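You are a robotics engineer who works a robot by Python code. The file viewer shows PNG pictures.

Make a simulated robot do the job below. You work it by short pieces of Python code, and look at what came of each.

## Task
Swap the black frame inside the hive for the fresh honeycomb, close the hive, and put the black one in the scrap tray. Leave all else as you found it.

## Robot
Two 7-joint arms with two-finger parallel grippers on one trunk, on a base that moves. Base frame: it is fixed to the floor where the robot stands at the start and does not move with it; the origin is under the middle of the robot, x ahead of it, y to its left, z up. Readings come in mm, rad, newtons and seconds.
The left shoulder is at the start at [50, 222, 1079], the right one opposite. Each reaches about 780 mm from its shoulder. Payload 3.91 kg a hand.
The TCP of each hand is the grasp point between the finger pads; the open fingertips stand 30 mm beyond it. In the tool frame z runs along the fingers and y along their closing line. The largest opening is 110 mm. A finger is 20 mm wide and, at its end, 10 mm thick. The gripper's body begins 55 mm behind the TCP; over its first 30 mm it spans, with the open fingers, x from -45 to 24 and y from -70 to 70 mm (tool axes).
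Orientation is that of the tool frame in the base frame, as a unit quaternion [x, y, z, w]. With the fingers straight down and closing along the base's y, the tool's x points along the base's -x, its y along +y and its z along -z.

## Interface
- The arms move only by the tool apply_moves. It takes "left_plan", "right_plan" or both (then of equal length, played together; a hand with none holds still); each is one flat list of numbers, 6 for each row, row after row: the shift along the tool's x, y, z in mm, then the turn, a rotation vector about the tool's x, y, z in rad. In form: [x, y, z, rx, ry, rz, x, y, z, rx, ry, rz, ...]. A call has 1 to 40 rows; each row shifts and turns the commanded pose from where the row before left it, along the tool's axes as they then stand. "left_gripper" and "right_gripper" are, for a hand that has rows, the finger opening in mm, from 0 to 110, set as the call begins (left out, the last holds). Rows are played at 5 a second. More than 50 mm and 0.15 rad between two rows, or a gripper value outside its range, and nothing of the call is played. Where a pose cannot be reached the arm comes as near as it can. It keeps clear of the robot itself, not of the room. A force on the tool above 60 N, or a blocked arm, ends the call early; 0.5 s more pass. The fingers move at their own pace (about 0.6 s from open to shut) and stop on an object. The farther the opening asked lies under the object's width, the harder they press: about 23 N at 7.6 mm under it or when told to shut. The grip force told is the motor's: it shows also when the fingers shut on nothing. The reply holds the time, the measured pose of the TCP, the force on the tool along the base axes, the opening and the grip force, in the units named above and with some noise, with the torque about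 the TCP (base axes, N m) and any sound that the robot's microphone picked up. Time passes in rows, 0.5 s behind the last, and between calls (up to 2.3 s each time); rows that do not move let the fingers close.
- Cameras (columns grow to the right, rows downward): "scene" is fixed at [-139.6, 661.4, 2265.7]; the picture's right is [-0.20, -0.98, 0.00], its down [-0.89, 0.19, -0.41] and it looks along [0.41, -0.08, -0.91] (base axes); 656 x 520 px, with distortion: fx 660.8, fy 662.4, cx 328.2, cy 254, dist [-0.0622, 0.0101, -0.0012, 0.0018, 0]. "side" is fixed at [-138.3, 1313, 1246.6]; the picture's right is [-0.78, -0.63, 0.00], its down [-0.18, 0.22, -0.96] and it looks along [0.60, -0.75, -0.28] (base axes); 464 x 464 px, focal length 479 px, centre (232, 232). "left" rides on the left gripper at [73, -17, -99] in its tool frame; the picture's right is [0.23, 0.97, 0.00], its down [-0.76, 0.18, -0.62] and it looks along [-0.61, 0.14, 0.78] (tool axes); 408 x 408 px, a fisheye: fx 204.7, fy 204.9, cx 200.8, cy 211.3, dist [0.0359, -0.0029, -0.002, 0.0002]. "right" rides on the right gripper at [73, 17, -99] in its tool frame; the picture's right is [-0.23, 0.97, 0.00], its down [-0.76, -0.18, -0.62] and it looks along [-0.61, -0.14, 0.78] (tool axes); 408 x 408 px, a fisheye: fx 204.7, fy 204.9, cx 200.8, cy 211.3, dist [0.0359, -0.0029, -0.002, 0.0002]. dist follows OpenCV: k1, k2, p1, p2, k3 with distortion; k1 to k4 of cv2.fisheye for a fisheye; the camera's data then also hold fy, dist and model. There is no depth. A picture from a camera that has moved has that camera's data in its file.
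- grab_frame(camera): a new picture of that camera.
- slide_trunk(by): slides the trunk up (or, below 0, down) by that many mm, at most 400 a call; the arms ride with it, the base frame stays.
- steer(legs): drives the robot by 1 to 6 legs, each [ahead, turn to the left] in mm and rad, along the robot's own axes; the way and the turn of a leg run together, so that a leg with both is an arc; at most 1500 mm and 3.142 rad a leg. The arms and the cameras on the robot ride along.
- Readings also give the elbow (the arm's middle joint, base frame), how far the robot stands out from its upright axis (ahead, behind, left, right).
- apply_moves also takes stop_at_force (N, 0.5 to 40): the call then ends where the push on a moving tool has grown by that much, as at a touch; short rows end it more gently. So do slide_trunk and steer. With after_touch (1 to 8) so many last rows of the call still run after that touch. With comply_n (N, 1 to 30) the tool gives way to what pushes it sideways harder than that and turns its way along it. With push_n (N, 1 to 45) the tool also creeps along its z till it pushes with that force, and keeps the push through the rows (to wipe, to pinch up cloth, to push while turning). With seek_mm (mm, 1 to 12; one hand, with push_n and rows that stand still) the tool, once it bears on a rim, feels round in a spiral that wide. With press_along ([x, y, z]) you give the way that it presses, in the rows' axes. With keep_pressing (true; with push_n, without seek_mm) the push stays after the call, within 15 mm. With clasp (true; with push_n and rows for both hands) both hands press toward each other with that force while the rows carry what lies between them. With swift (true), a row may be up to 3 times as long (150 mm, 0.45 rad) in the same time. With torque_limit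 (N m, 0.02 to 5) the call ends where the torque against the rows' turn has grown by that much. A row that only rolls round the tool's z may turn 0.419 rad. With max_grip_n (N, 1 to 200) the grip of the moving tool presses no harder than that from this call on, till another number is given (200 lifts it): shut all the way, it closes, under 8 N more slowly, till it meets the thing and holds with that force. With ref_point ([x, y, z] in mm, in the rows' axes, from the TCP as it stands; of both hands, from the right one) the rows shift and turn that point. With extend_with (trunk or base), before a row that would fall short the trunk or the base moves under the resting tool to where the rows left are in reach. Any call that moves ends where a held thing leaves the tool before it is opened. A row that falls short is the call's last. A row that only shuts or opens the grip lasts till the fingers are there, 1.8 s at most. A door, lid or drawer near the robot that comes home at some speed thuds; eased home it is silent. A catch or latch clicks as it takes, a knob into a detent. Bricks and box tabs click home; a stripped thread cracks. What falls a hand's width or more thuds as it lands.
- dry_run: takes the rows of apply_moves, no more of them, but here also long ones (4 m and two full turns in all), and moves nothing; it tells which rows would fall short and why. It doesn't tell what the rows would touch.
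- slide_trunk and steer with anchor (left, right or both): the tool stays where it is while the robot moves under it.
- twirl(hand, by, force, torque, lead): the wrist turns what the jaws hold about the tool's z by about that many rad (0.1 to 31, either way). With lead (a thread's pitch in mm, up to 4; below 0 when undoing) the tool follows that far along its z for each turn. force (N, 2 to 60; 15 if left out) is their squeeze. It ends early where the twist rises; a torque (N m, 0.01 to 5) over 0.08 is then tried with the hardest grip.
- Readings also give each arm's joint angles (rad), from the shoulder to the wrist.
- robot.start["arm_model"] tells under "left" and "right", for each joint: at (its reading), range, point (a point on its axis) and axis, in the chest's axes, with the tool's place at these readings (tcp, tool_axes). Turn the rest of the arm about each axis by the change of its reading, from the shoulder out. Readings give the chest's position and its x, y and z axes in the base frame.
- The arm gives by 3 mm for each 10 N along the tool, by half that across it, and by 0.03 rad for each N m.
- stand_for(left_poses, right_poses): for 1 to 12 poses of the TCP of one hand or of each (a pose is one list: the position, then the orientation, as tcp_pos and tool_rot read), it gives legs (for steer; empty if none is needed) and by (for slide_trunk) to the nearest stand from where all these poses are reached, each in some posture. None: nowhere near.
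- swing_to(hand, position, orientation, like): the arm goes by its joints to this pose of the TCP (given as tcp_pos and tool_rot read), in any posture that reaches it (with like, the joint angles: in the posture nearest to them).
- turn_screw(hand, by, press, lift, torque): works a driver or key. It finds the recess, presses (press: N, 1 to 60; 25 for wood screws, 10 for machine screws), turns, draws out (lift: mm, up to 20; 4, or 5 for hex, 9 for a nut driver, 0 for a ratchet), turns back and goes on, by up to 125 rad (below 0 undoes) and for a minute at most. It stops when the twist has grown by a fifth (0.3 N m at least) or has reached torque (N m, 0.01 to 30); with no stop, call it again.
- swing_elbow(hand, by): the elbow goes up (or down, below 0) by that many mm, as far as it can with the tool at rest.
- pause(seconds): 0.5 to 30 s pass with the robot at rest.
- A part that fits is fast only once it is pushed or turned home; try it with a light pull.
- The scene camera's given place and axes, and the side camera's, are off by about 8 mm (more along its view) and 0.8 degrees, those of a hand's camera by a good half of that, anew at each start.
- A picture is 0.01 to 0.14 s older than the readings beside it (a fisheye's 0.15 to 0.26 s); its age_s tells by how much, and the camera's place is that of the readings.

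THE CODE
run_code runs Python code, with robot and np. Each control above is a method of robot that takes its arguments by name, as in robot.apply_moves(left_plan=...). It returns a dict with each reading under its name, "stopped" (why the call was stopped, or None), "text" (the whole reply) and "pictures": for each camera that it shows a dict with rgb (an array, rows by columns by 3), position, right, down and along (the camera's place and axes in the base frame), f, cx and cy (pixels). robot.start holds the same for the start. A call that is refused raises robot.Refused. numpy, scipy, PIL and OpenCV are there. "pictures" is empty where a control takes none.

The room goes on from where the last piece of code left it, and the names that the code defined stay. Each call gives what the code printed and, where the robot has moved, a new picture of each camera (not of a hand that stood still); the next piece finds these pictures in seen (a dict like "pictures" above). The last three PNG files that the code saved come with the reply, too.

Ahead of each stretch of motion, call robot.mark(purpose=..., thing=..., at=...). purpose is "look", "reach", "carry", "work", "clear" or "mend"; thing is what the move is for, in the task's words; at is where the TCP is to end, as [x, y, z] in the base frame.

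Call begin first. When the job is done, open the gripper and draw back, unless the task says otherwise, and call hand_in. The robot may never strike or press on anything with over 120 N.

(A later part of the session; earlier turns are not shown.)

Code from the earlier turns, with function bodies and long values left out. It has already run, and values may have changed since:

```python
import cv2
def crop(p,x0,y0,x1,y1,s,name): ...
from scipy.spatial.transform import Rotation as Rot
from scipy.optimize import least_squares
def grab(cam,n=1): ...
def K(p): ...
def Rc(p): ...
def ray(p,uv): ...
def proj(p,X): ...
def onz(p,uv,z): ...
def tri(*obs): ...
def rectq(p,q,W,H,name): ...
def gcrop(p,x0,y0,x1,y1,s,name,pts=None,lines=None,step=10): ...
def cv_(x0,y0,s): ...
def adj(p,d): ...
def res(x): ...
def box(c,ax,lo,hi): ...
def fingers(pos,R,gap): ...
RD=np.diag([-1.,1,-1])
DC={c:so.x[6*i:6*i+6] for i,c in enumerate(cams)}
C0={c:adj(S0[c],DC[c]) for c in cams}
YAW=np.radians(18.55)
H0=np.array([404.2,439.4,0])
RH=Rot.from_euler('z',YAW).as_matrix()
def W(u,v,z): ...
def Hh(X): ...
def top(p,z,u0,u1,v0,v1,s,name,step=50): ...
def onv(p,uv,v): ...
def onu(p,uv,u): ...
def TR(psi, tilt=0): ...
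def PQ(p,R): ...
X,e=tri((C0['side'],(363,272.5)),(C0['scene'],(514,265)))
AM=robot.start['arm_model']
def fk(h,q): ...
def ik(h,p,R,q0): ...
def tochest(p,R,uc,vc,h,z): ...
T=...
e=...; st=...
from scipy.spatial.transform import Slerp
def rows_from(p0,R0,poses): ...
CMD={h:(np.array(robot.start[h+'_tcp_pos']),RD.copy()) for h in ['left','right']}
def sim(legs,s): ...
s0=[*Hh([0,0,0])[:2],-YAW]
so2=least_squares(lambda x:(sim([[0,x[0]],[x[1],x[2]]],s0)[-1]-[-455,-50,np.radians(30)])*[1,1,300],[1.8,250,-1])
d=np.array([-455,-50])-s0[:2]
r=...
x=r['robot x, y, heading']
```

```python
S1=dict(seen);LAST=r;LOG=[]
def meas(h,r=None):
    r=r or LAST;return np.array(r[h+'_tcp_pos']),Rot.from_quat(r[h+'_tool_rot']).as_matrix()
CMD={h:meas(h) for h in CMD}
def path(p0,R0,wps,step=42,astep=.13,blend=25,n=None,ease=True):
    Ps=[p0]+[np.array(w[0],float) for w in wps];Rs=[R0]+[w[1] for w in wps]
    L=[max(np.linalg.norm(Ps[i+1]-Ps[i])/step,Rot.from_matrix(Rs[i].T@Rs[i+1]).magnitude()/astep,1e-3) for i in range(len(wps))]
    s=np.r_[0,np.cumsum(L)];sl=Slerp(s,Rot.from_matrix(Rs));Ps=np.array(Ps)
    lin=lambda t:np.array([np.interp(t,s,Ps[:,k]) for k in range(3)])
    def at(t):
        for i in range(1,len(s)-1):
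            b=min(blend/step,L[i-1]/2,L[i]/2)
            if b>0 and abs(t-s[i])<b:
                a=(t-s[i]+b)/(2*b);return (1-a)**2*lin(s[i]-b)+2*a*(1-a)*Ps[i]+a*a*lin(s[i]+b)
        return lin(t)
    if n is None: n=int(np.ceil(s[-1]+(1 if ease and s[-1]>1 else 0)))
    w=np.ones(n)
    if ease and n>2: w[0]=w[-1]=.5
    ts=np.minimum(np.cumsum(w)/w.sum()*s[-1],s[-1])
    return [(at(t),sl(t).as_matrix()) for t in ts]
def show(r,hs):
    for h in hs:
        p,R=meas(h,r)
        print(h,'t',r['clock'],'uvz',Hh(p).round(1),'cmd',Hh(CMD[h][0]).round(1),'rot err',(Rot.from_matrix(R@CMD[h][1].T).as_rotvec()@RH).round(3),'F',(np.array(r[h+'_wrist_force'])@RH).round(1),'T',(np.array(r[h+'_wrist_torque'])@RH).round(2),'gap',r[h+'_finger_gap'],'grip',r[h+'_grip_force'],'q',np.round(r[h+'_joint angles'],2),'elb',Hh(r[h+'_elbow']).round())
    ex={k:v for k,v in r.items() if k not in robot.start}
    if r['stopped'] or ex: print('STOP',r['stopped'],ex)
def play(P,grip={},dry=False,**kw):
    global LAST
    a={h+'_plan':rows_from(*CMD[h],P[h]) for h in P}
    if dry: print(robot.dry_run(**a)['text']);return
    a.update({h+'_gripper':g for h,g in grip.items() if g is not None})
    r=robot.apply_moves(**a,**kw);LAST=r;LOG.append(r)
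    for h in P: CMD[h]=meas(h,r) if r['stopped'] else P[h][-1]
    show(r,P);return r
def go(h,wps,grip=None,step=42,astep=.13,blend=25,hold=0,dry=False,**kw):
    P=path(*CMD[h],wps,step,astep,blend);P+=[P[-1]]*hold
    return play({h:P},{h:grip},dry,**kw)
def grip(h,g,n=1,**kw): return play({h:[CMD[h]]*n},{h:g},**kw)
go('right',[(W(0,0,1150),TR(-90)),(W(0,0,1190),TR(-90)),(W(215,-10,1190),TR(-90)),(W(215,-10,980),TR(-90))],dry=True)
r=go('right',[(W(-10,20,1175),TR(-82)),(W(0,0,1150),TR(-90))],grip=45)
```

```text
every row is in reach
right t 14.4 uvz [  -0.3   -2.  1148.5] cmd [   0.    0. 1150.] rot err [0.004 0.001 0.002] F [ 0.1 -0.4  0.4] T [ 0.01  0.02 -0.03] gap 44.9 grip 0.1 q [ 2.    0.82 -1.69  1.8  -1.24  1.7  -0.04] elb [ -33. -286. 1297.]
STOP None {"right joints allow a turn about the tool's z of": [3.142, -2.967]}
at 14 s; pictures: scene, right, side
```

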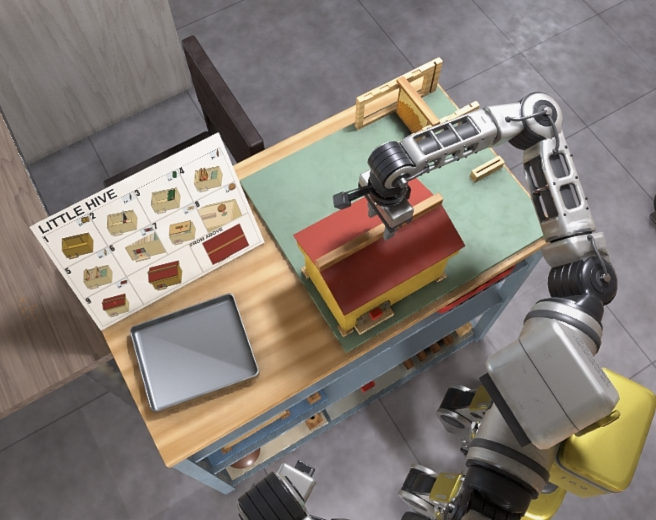

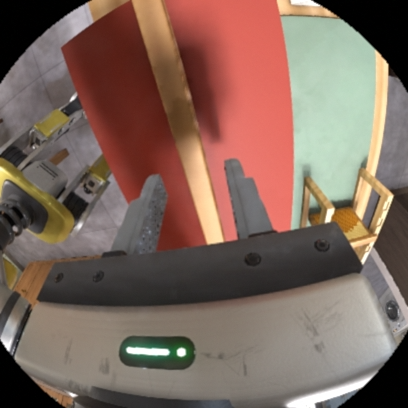

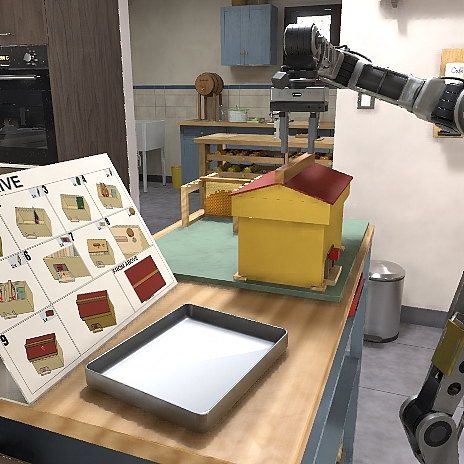

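```python
def look(cs,n=4):
    S={c:grab(c,n) for c in cs};return S,{c:adj(S[c],DC[c]) for c in cs}
S2,C2=look(['scene','side','right']);M2=meas('right')
def hb(lo,hi): return box(H0,RH,lo,hi)
L=hb([-7.5,-144,1080],[7.5,144,1103])+hb([-100.5,-144,1049.8],[100.5,144,1049.8])+hb([198,-414,873],[214,-174,990])+hb([351,-414,873],[367,-174,990])+fingers(*M2,45)
gcrop(C2['right'],40,0,408,280,4,'a.png',lines=L,step=20)
gcrop(C2['right'],40,0,408,280,4,'b.png',step=20)
gcrop(C2['side'],220,90,360,220,8,'c.png',lines=L)
print(Hh(S2['right']['position']),M2[1].T@(S2['right']['position']-M2[0]))
```

```text
[  18.107   72.506 1248.4  ] [ 74.94   18.417 -99.583]
at 14 s; pictures: a.png, b.png, c.png
```

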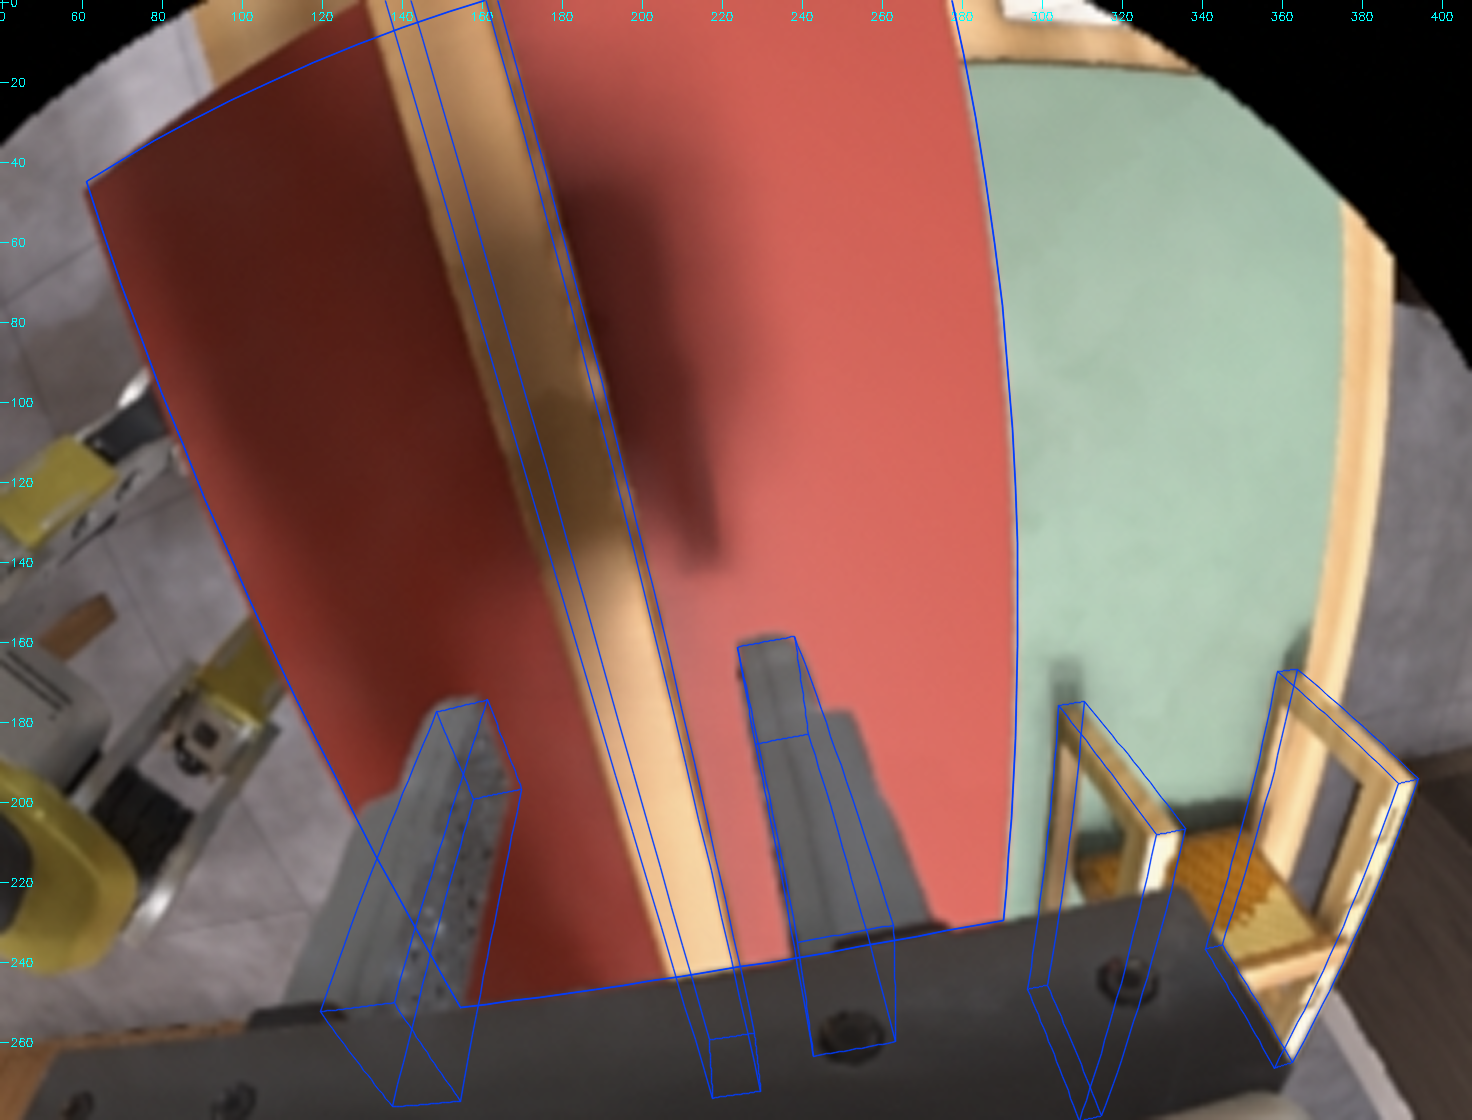

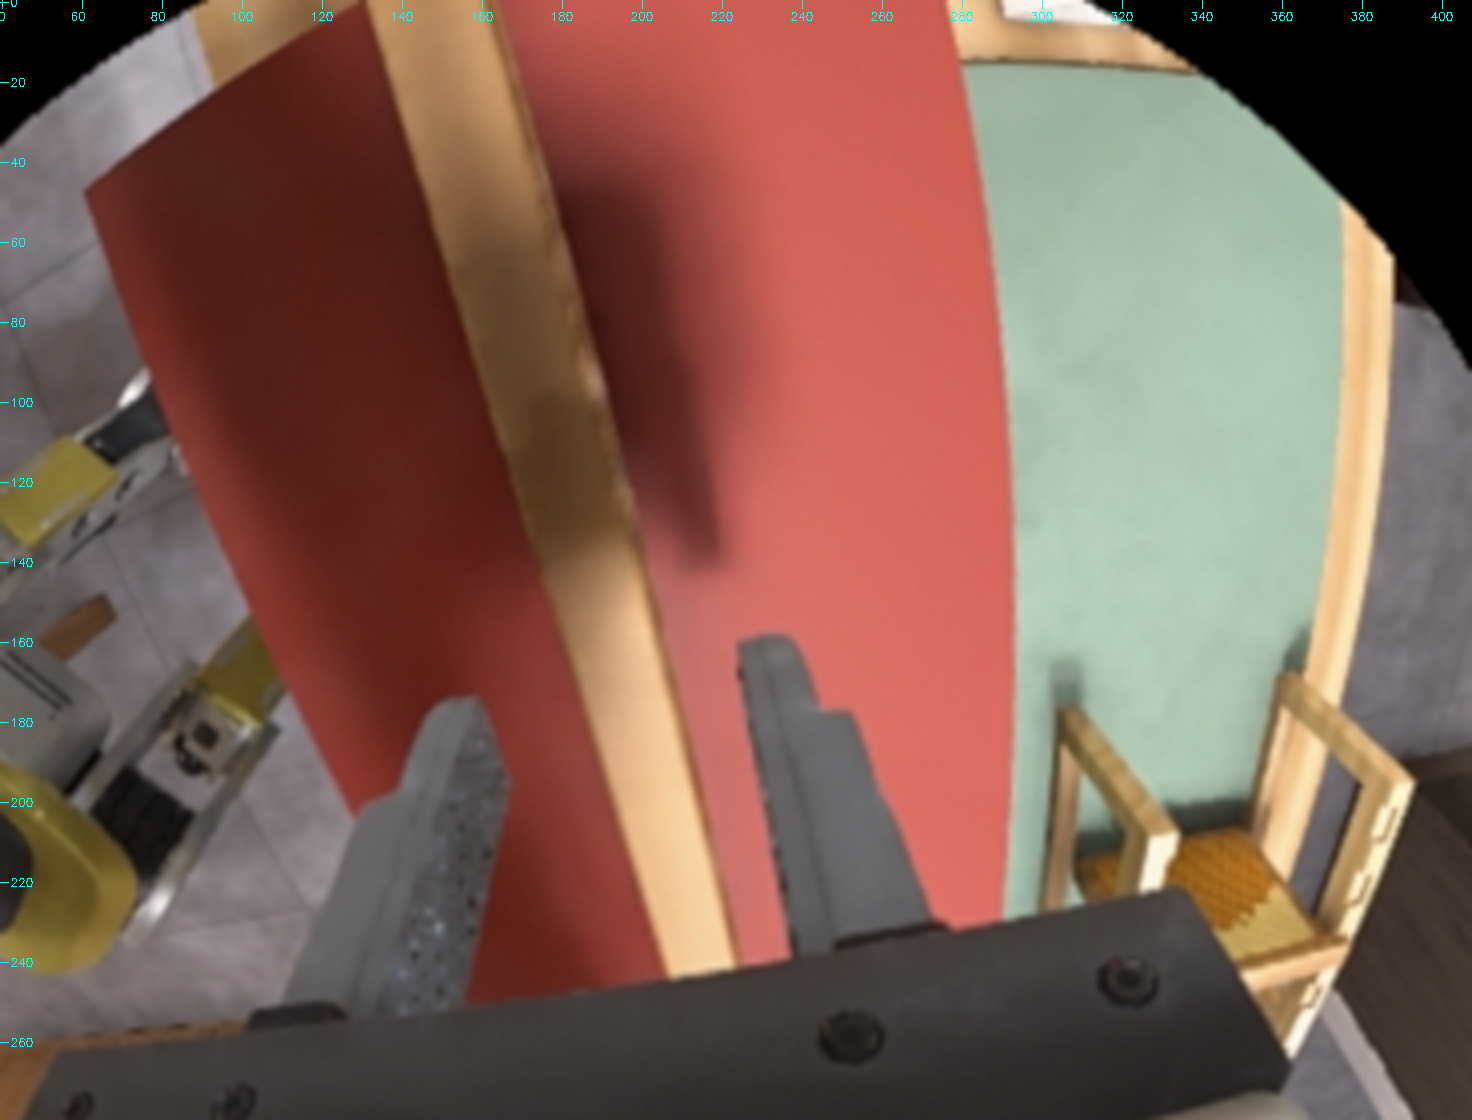

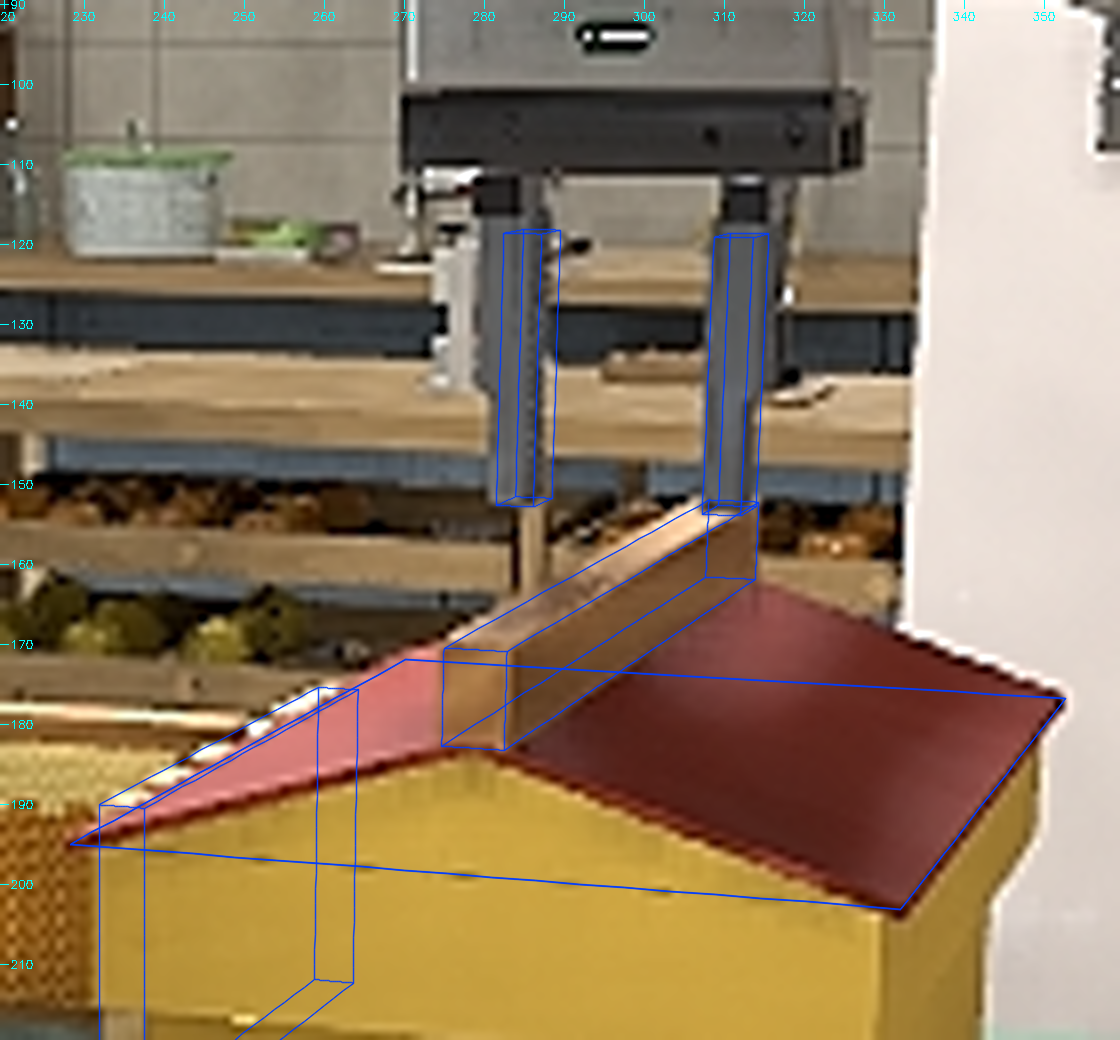

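```python
robot.mark(purpose='reach',thing='hive roof',at=list(W(-0.5,0,1114)))
r=go('right',[(W(-0.5,1,1114),TR(-90))],step=18)
r=grip('right',0)
ROOF_HOME=CMD['right'];ROOF_HOME_M=meas('right')
```

```text
right t 15.5 uvz [  -0.6   -0.9 1115.1] cmd [  -0.5    1.  1114. ] rot err [0.002 0.001 0.002] F [-0.2  0.6  0.1] T [ 0.   -0.02  0.  ] gap 44.9 grip 0.2 q [ 1.96  0.83 -1.74  1.85 -1.29  1.61 -0.03] elb [ -30. -286. 1284.]
STOP None {"right joints allow a turn about the tool's z of": [3.316, -2.967]}
right t 16.1 uvz [  -0.2    1.3 1114.4] cmd [  -0.5    1.  1114. ] rot err [0.    0.003 0.002] F [-0.2  0.8  1.1] T [-0.04  0.07  0.02] gap 17.5 grip 23.4 q [ 1.96  0.83 -1.74  1.84 -1.29  1.61 -0.03] elb [ -29. -285. 1283.]
STOP None {'left_mean force': [0.01, 0.11, -0.06], 'right_mean force': [-0.18, -0.03, 0.19], "right joints allow a turn about the tool's z of": [3.316, -2.967]}
at 16 s; pictures: scene, right, side
```

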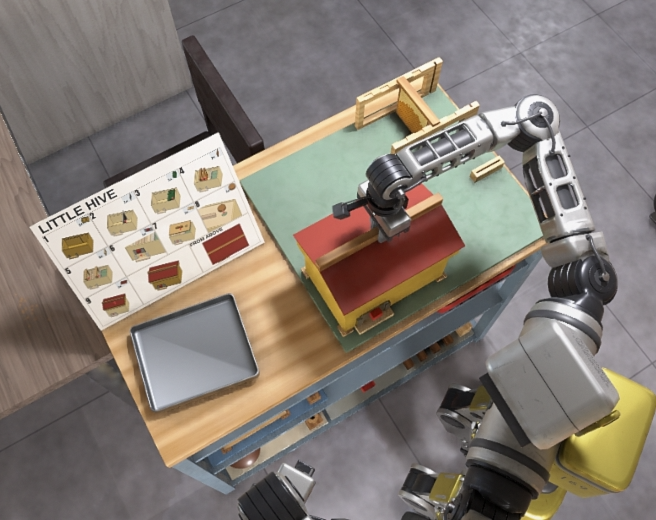

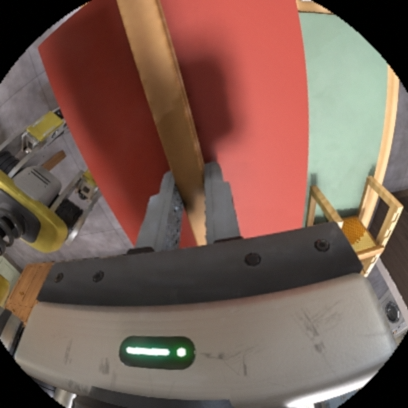

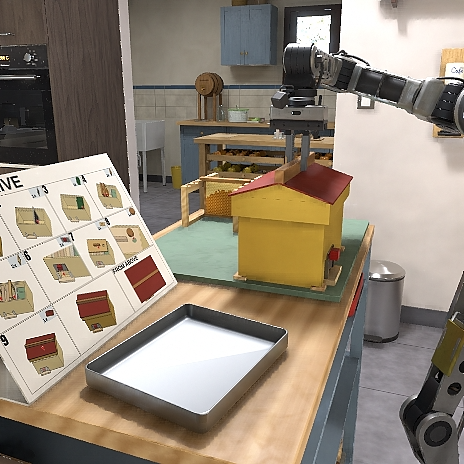

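```python
def show(r,hs):
    for h in hs:
        p,R=meas(h,r)
        print(h,'t',r['clock'],'uvz',Hh(p).round(1),'cmd',Hh(CMD[h][0]).round(1),'rot err',(Rot.from_matrix(R@CMD[h][1].T).as_rotvec()@RH).round(3),'F',(np.array(r[h+'_wrist_force'])@RH).round(1),'T',(np.array(r[h+'_wrist_torque'])@RH).round(2),'gap',r[h+'_finger_gap'],'grip',r[h+'_grip_force'],'q',np.round(r[h+'_joint angles'],2),'elb',Hh(r[h+'_elbow']).round())
        if h+'_mean force' in r: print('  meanF',(np.array(r[h+'_mean force'])@RH).round(2))
    ex={k:v for k,v in r.items() if k not in robot.start and 'mean force' not in k and 'joints allow' not in k}
    if r['stopped'] or ex: print('STOP',r['stopped'],ex)
S3,C3=look(['scene','side','right'])
robot.mark(purpose='carry',thing='hive roof',at=list(W(218,-8,980)))
r=go('right',[(W(-0.5,1,1195),TR(-90))],step=14)
S4,C4=look(['scene','side','right'])
gcrop(C4['side'],210,100,370,300,6,'c.png')
```

```text
right t 18.0 uvz [  -0.8    0.5 1195.6] cmd [  -0.5    1.  1195. ] rot err [0.003 0.002 0.002] F [-0.2 -0.3 -5.2] T [0.05 0.03 0.01] gap 17.8 grip 23.0 q [ 2.07  0.78 -1.65  1.72 -1.17  1.79 -0.06] elb [ -35. -278. 1313.]
at 18 s; pictures: scene, right, side, c.png
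```

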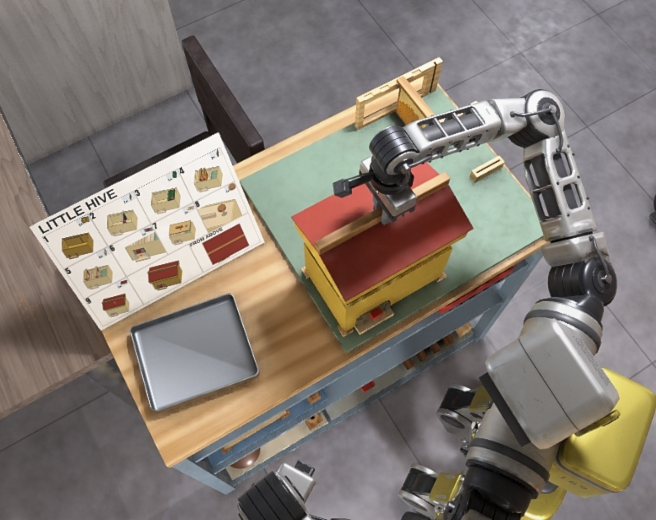

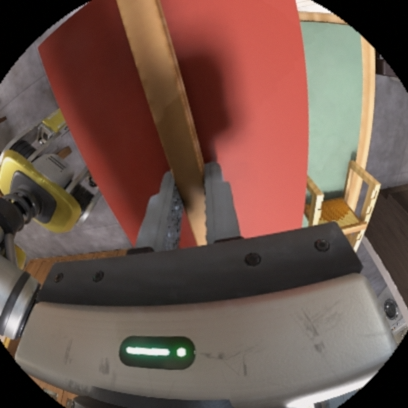

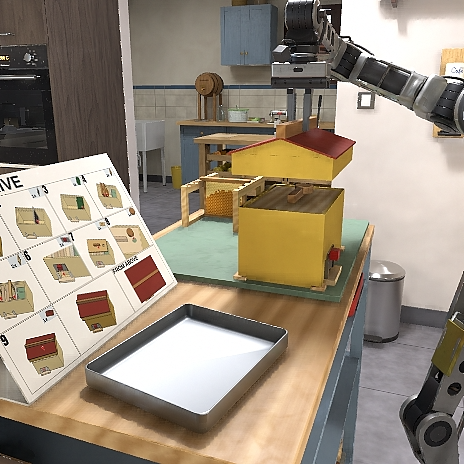

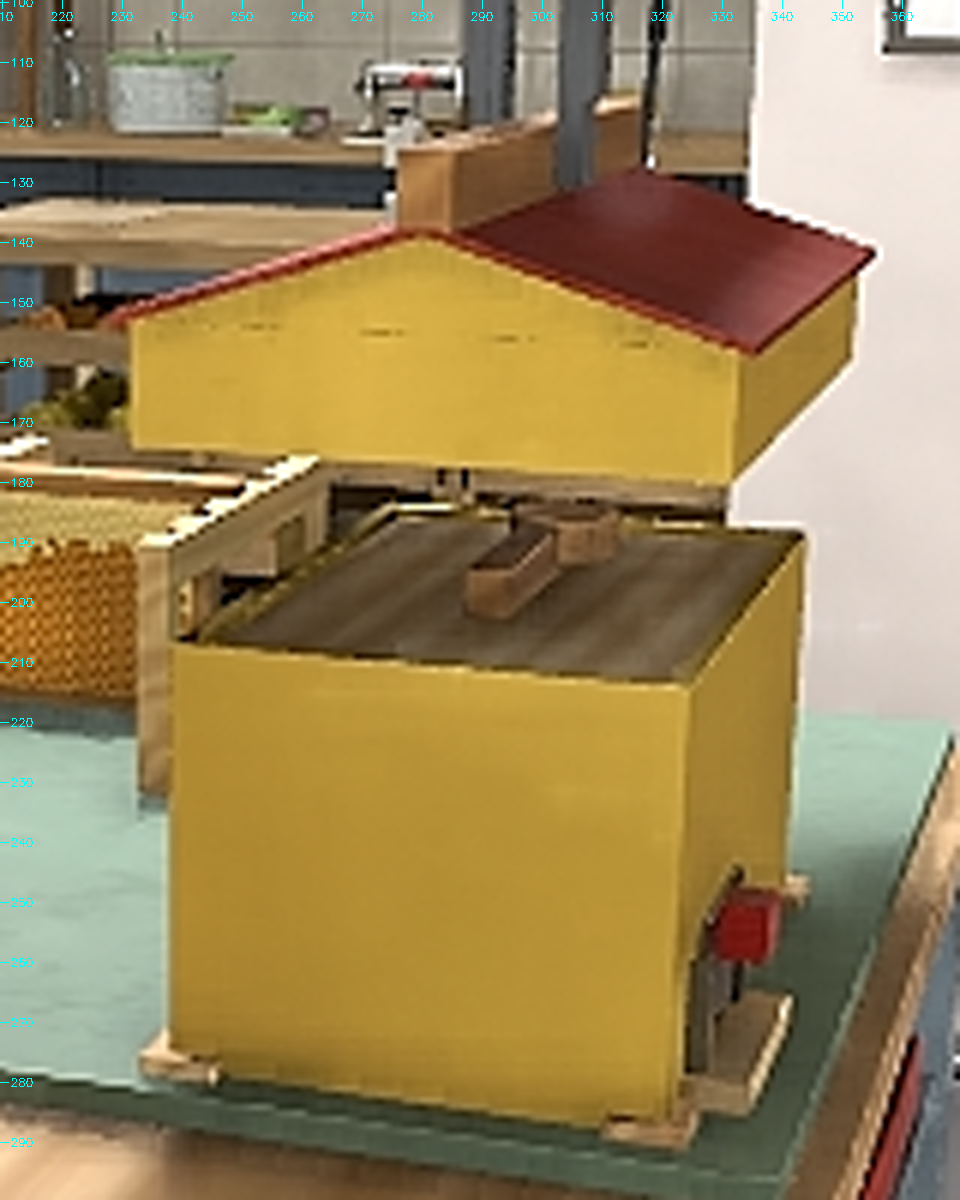

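```python
sC=cv_(210,100,6)
for q in [(133,446),(733,484)]: print(onv(C4['side'],sC(*q),140))
for q in [(171,643),(687,686)]: print(onv(C4['side'],sC(*q),132))
wp=[(W(218,-8,1185),TR(-90)),(W(218,-8,990),TR(-90))]
t=robot.dry_run(right_plan=rows_from(*CMD['right'],path(*CMD['right'],wp,step=30)))['text'];print(t)
if 'every row' in t:
    r=go('right',wp,step=30,blend=45)
    if not r['stopped']: r=go('right',[(W(218,-8,974),TR(-90))],step=3,stop_at_force=4)
```

```text
[  94.74   140.    1090.884]
[ -96.874  140.    1090.66 ]
[  84.593  132.    1024.904]
[ -85.106  132.    1025.449]
every row is in reach
right t 21.5 uvz [218.7  -9.1 989.7] cmd [218.  -8. 990.] rot err [-0.001 -0.006 -0.003] F [-1.   0.4 -4.4] T [ 0.04 -0.   -0.01] gap 17.8 grip 23.4 q [ 1.58  0.51 -1.76  0.7  -1.43  1.46 -0.84] elb [  -8. -185. 1206.]
right t 23.3 uvz [218.5  -8.4 979.1] cmd [218.5  -8.4 979.1] rot err [0. 0. 0.] F [ 0.1 -0.6 -4.3] T [ 0.15 -0.07  0.03] gap 17.8 grip 22.5 q [ 1.57  0.51 -1.76  0.7  -1.43  1.44 -0.84] elb [ -11. -183. 1201.]
STOP stopped in row 7 (right hand): the force on the tool changed by as much as was asked; the commanded pose now lies on the row's line, as far along as the tool got {'stopped in row 7 (right hand)': "the force on the tool changed by as much as was asked; the commanded pose now lies on the row's line, as far along as the tool got"}
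at 23 s; pictures: scene, right, side
```

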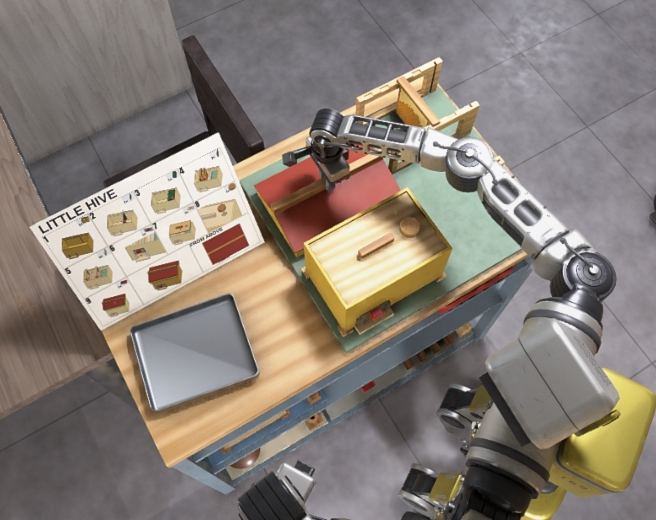

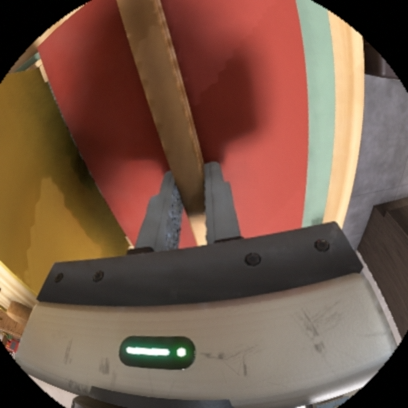

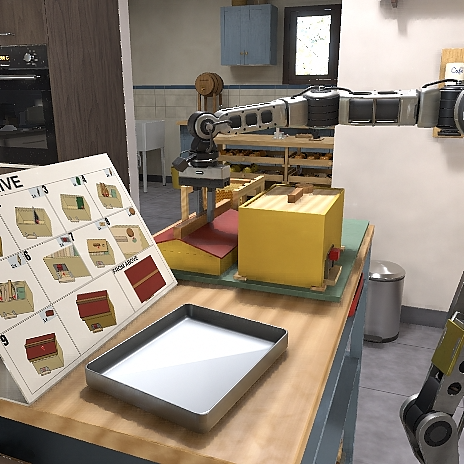

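```python
CMD['right']=(W(218,-8,979.1),TR(-90))
def play(P,grip={},dry=False,**kw):
    global LAST
    a={h+'_plan':rows_from(*CMD[h],P[h]) for h in P}
    if dry:
        t=robot.dry_run(**a)['text'];print(t);return 'every row' in t
    a.update({h+'_gripper':g for h,g in grip.items() if g is not None})
    r=robot.apply_moves(**a,**kw);LAST=r;LOG.append(r)
    for h in P:
        if r['stopped']:
            m=meas(h,r);Q=[CMD[h]]+P[h];best=None
            for (p0,R0),(p1,R1) in zip(Q[:-1],Q[1:]):
                d=p1-p0;t=np.clip((m[0]-p0)@d/(d@d+1e-9),0,1);p=p0+t*d;e=np.linalg.norm(p-m[0])
                if best is None or e<best[0]: best=(e,p,R0@Rot.from_rotvec(t*Rot.from_matrix(R0.T@R1).as_rotvec()).as_matrix())
            CMD[h]=best[1:] if "row's line" in r['stopped'] else m
        else: CMD[h]=P[h][-1]
    show(r,P);return r
S5,C5=look(['scene','side','right'])
top(C5['scene'],1025,-110,110,-150,150,4,'a.png',20)
gcrop(C5['side'],230,170,350,230,11,'b.png')
gcrop(C5['scene'],295,180,460,315,8,'c.png')
```

```text
at 23 s; pictures: a.png, b.png, c.png
```

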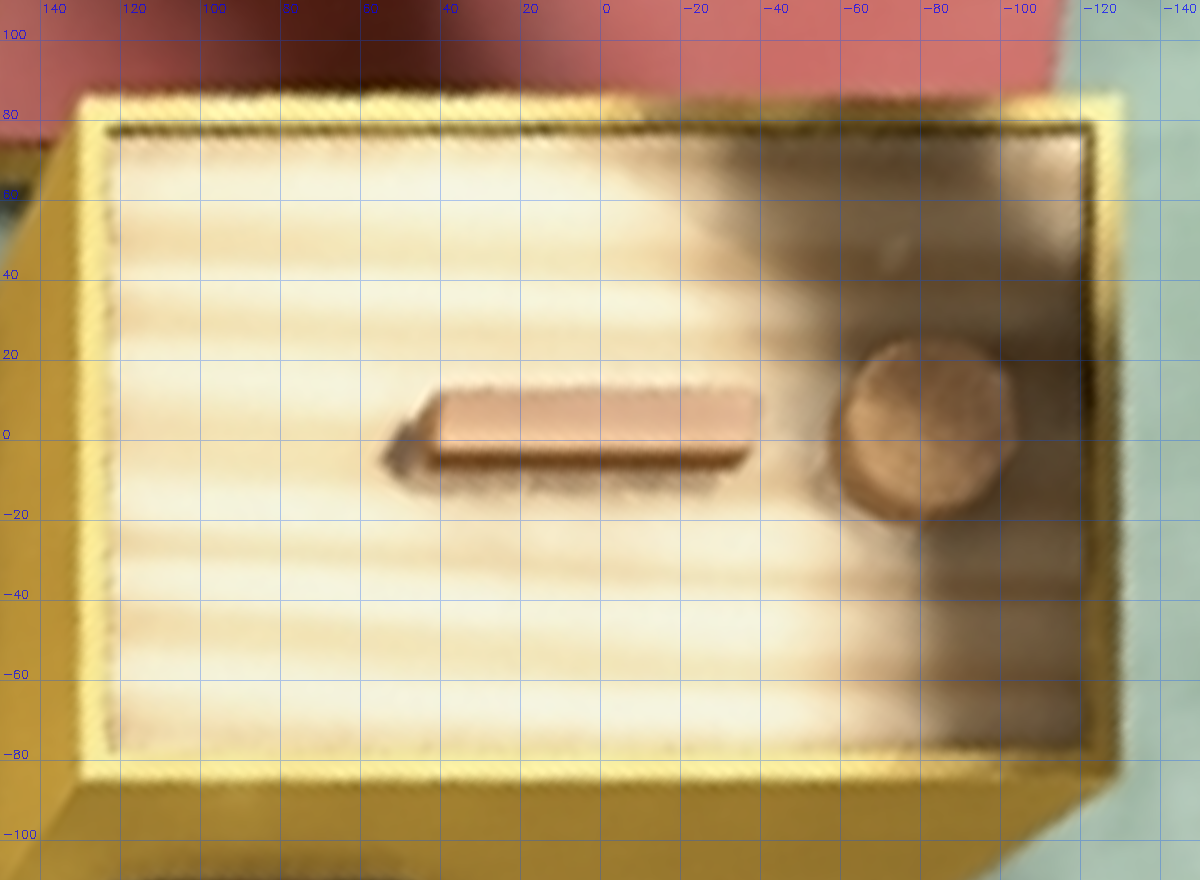

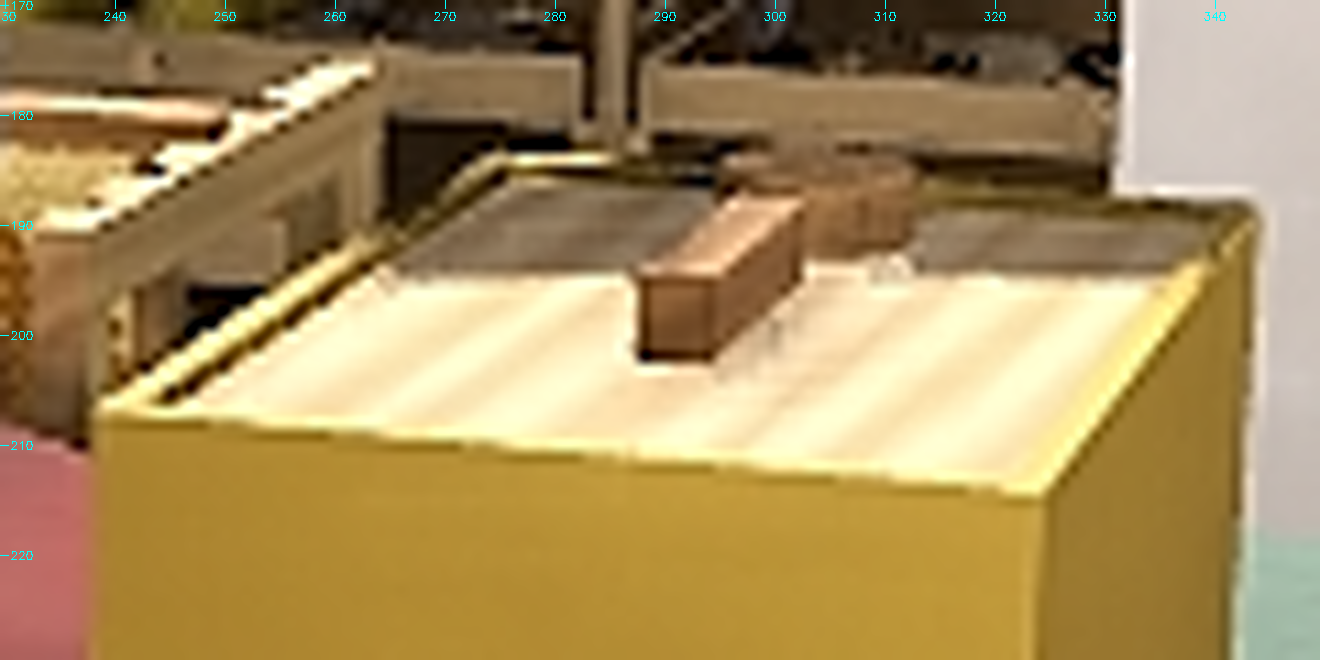

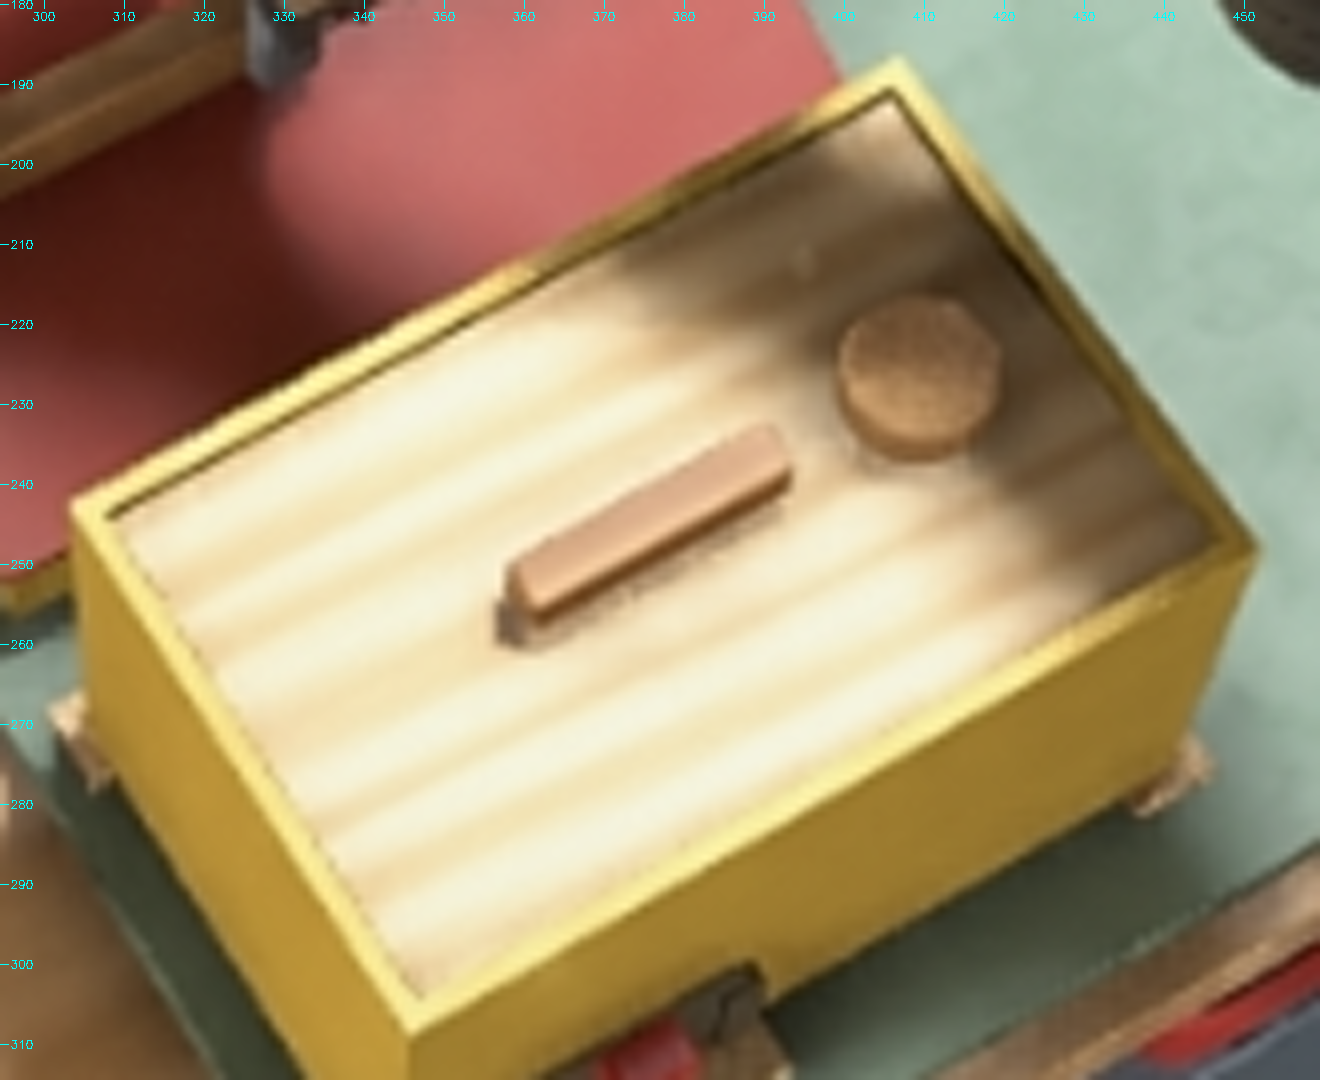

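```python
a=cv_(230,170,11);b=cv_(295,180,8)
for q1,q2 in [((716,277),(535,609)),((640,275),(512,567)),((716,362),(537,628)),((804,197),(794,462))]:
    X,e=tri((C5['side'],a(*q1)),(C5['scene'],b(*q2)));print(Hh(X),e)
r=go('right',[(W(218,-8,977.6),TR(-90))])
ROOF_DOWN=CMD['right']
robot.mark(purpose='clear',thing='hive roof',at=list(W(218,-8,1085)))
r=grip('right',40)
S6,C6=look(['right'])
robot.mark(purpose='reach',thing='inner cover',at=list(W(0,-3,1055)))
r=go('right',[(W(218,-8,1092),TR(-90)),(W(0,-3,1088),TR(-90))],blend=55)
S7,C7=look(['scene','side','right']);M7=meas('right')
L=hb([-7,-35,1022],[7,45,1039])+hb([-85.5,-130,1025],[85.5,130,1025])+fingers(*M7,40)
gcrop(C7['right'],40,0,408,280,4,'a.png',lines=L,step=20)
```

```text
[  -7.384   44.967 1038.432] [array([-0.2, -0.1]), array([0.1, 0.2])]
[   6.849   43.534 1037.223] [array([0.1, 0.1]), array([-0.1, -0.1])]
[  -6.889   42.773 1021.765] [array([-0.5, -0.1]), array([0.3, 0.4])]
[  -6.34   -34.531 1038.578] [array([-0.1, -0. ]), array([0. , 0.1])]
right t 23.7 uvz [218.6  -8.4 979. ] cmd [218.   -8.  977.6] rot err [ 0.003 -0.    -0.003] F [-0.  -0.3 -1.2] T [0.03 0.02 0.05] gap 17.8 grip 23.3 q [ 1.57  0.5  -1.76  0.69 -1.43  1.44 -0.84] elb [ -10. -182. 1204.]
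right t 24.6 uvz [218.9  -8.4 979.3] cmd [218.   -8.  977.6] rot err [ 0.001 -0.002 -0.004] F [0.2 0.6 0.3] T [-0.04 -0.01 -0.01] gap 39.9 grip 0.0 q [ 1.57  0.5  -1.76  0.69 -1.43  1.45 -0.85] elb [ -10. -182. 1204.]
  meanF [ 0.23  0.39 -1.47]
right t 26.9 uvz [  -1.5   -2.8 1087.7] cmd [  -0.   -3. 1088.] rot err [ 0.001 -0.002 -0.004] F [-0.3 -0.3  0.9] T [0.02 0.02 0.02] gap 39.9 grip 0.0 q [ 1.86  0.86 -1.7   1.88 -1.36  1.6  -0.01] elb [ -23. -291. 1268.]
at 27 s; pictures: scene, right, side, a.png
```

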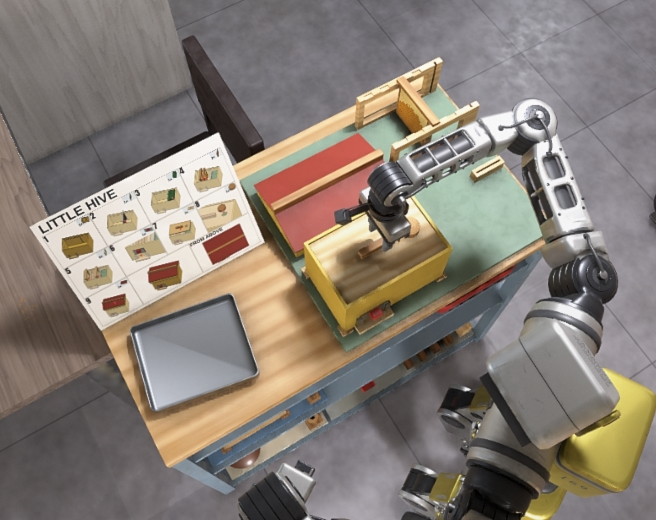

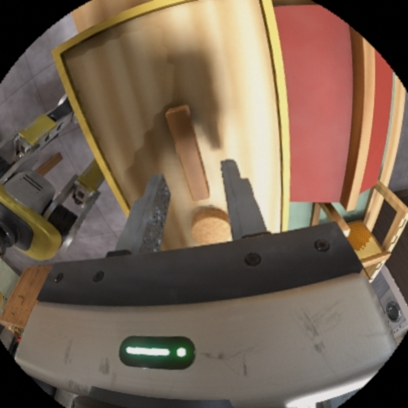

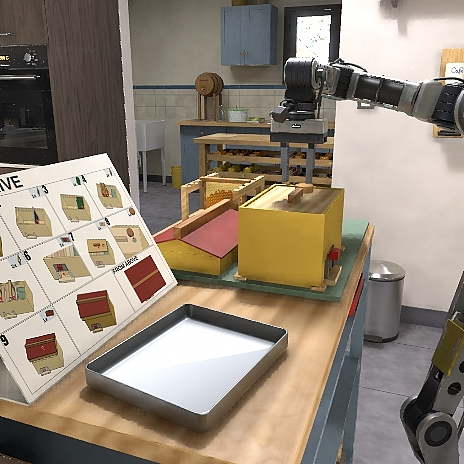

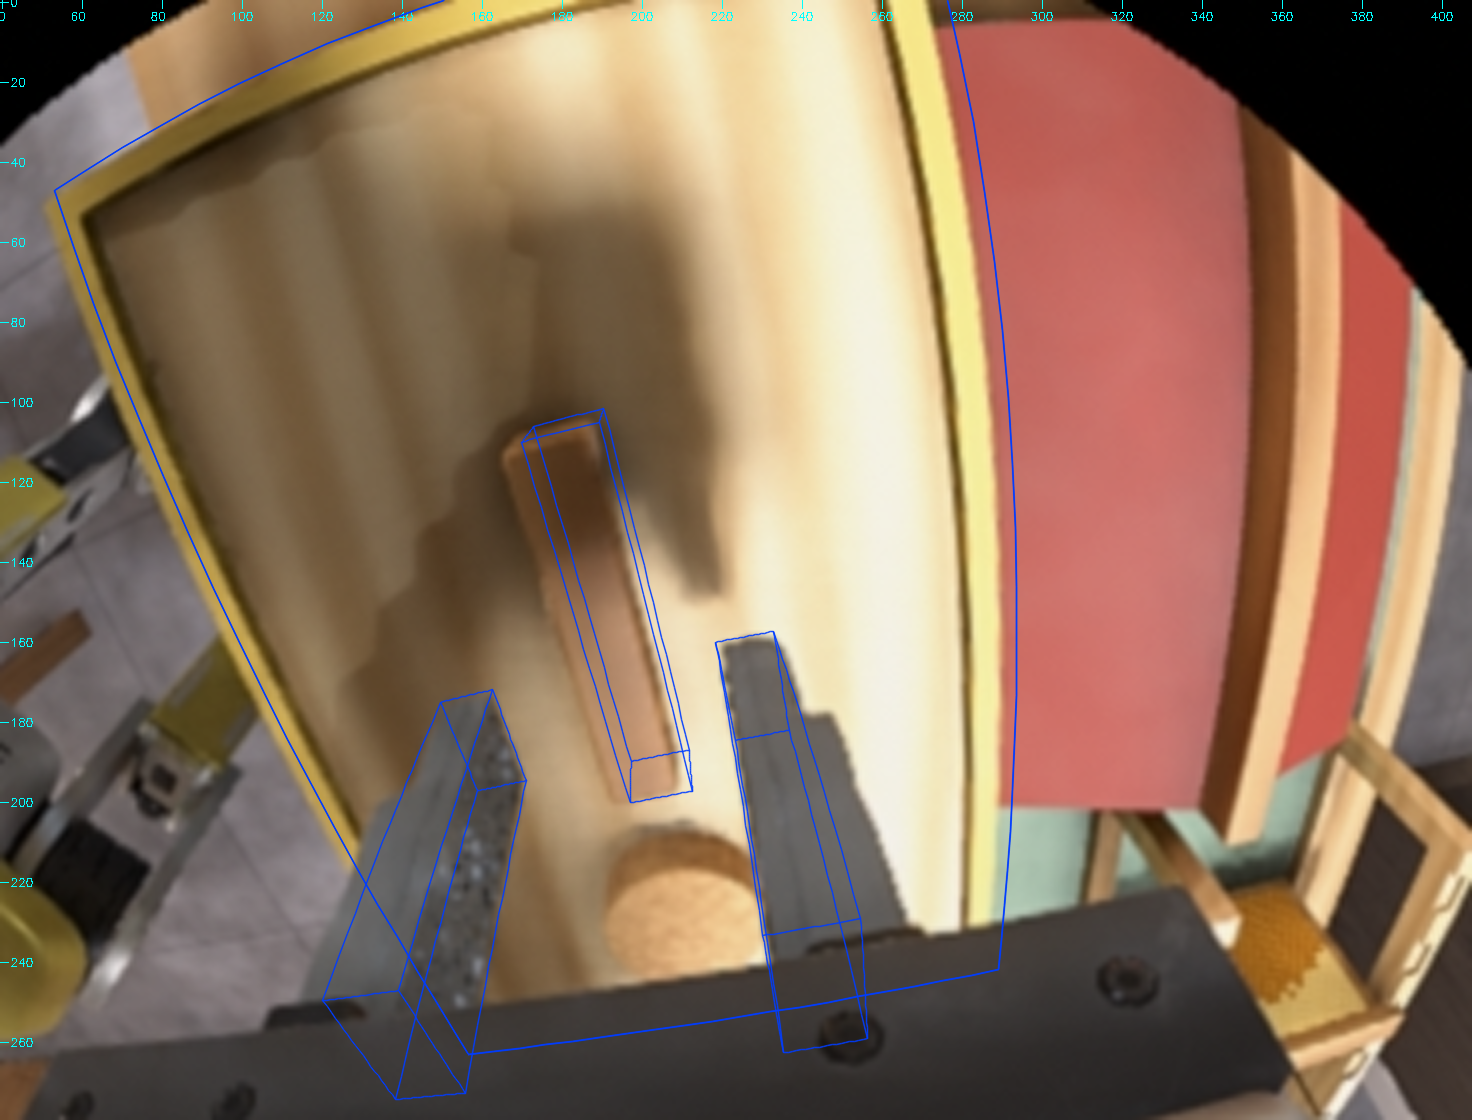

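```python
r=go('right',[(W(-0.3,-3,1054.5),TR(-90))],step=16)
S8a,C8a=look(['right'])
r=grip('right',0)
COVER_HOME=CMD['right'];COVER_HOME_M=meas('right')
S8,C8=look(['scene','side','right']);M8=meas('right')
L=hb([-7,-35,1022],[7,45,1038])+hb([-85.5,-130,1025],[85.5,130,1025])+fingers(*M8,14)
gcrop(C8['right'],20,0,388,280,4,'a.png',lines=L,step=20)
```

```text
right t 28.0 uvz [  -0.5   -3.1 1054. ] cmd [  -0.3   -3.  1054.5] rot err [ 0.002  0.001 -0.004] F [-0.4  0.3  0.1] T [-0.03  0.03 -0.02] gap 39.9 grip 0.0 q [ 1.8   0.86 -1.73  1.9  -1.43  1.53 -0.  ] elb [ -21. -291. 1250.]
right t 28.6 uvz [  -0.6   -3.  1053.7] cmd [  -0.3   -3.  1054.5] rot err [ 0.002  0.001 -0.003] F [0.2 0.3 1.1] T [-0.01  0.03  0.03] gap 15.5 grip 23.3 q [ 1.8   0.86 -1.73  1.9  -1.43  1.53 -0.  ] elb [ -21. -291. 1250.]
  meanF [ 0.36 -0.24  0.15]
at 29 s; pictures: scene, right, side, a.png
```

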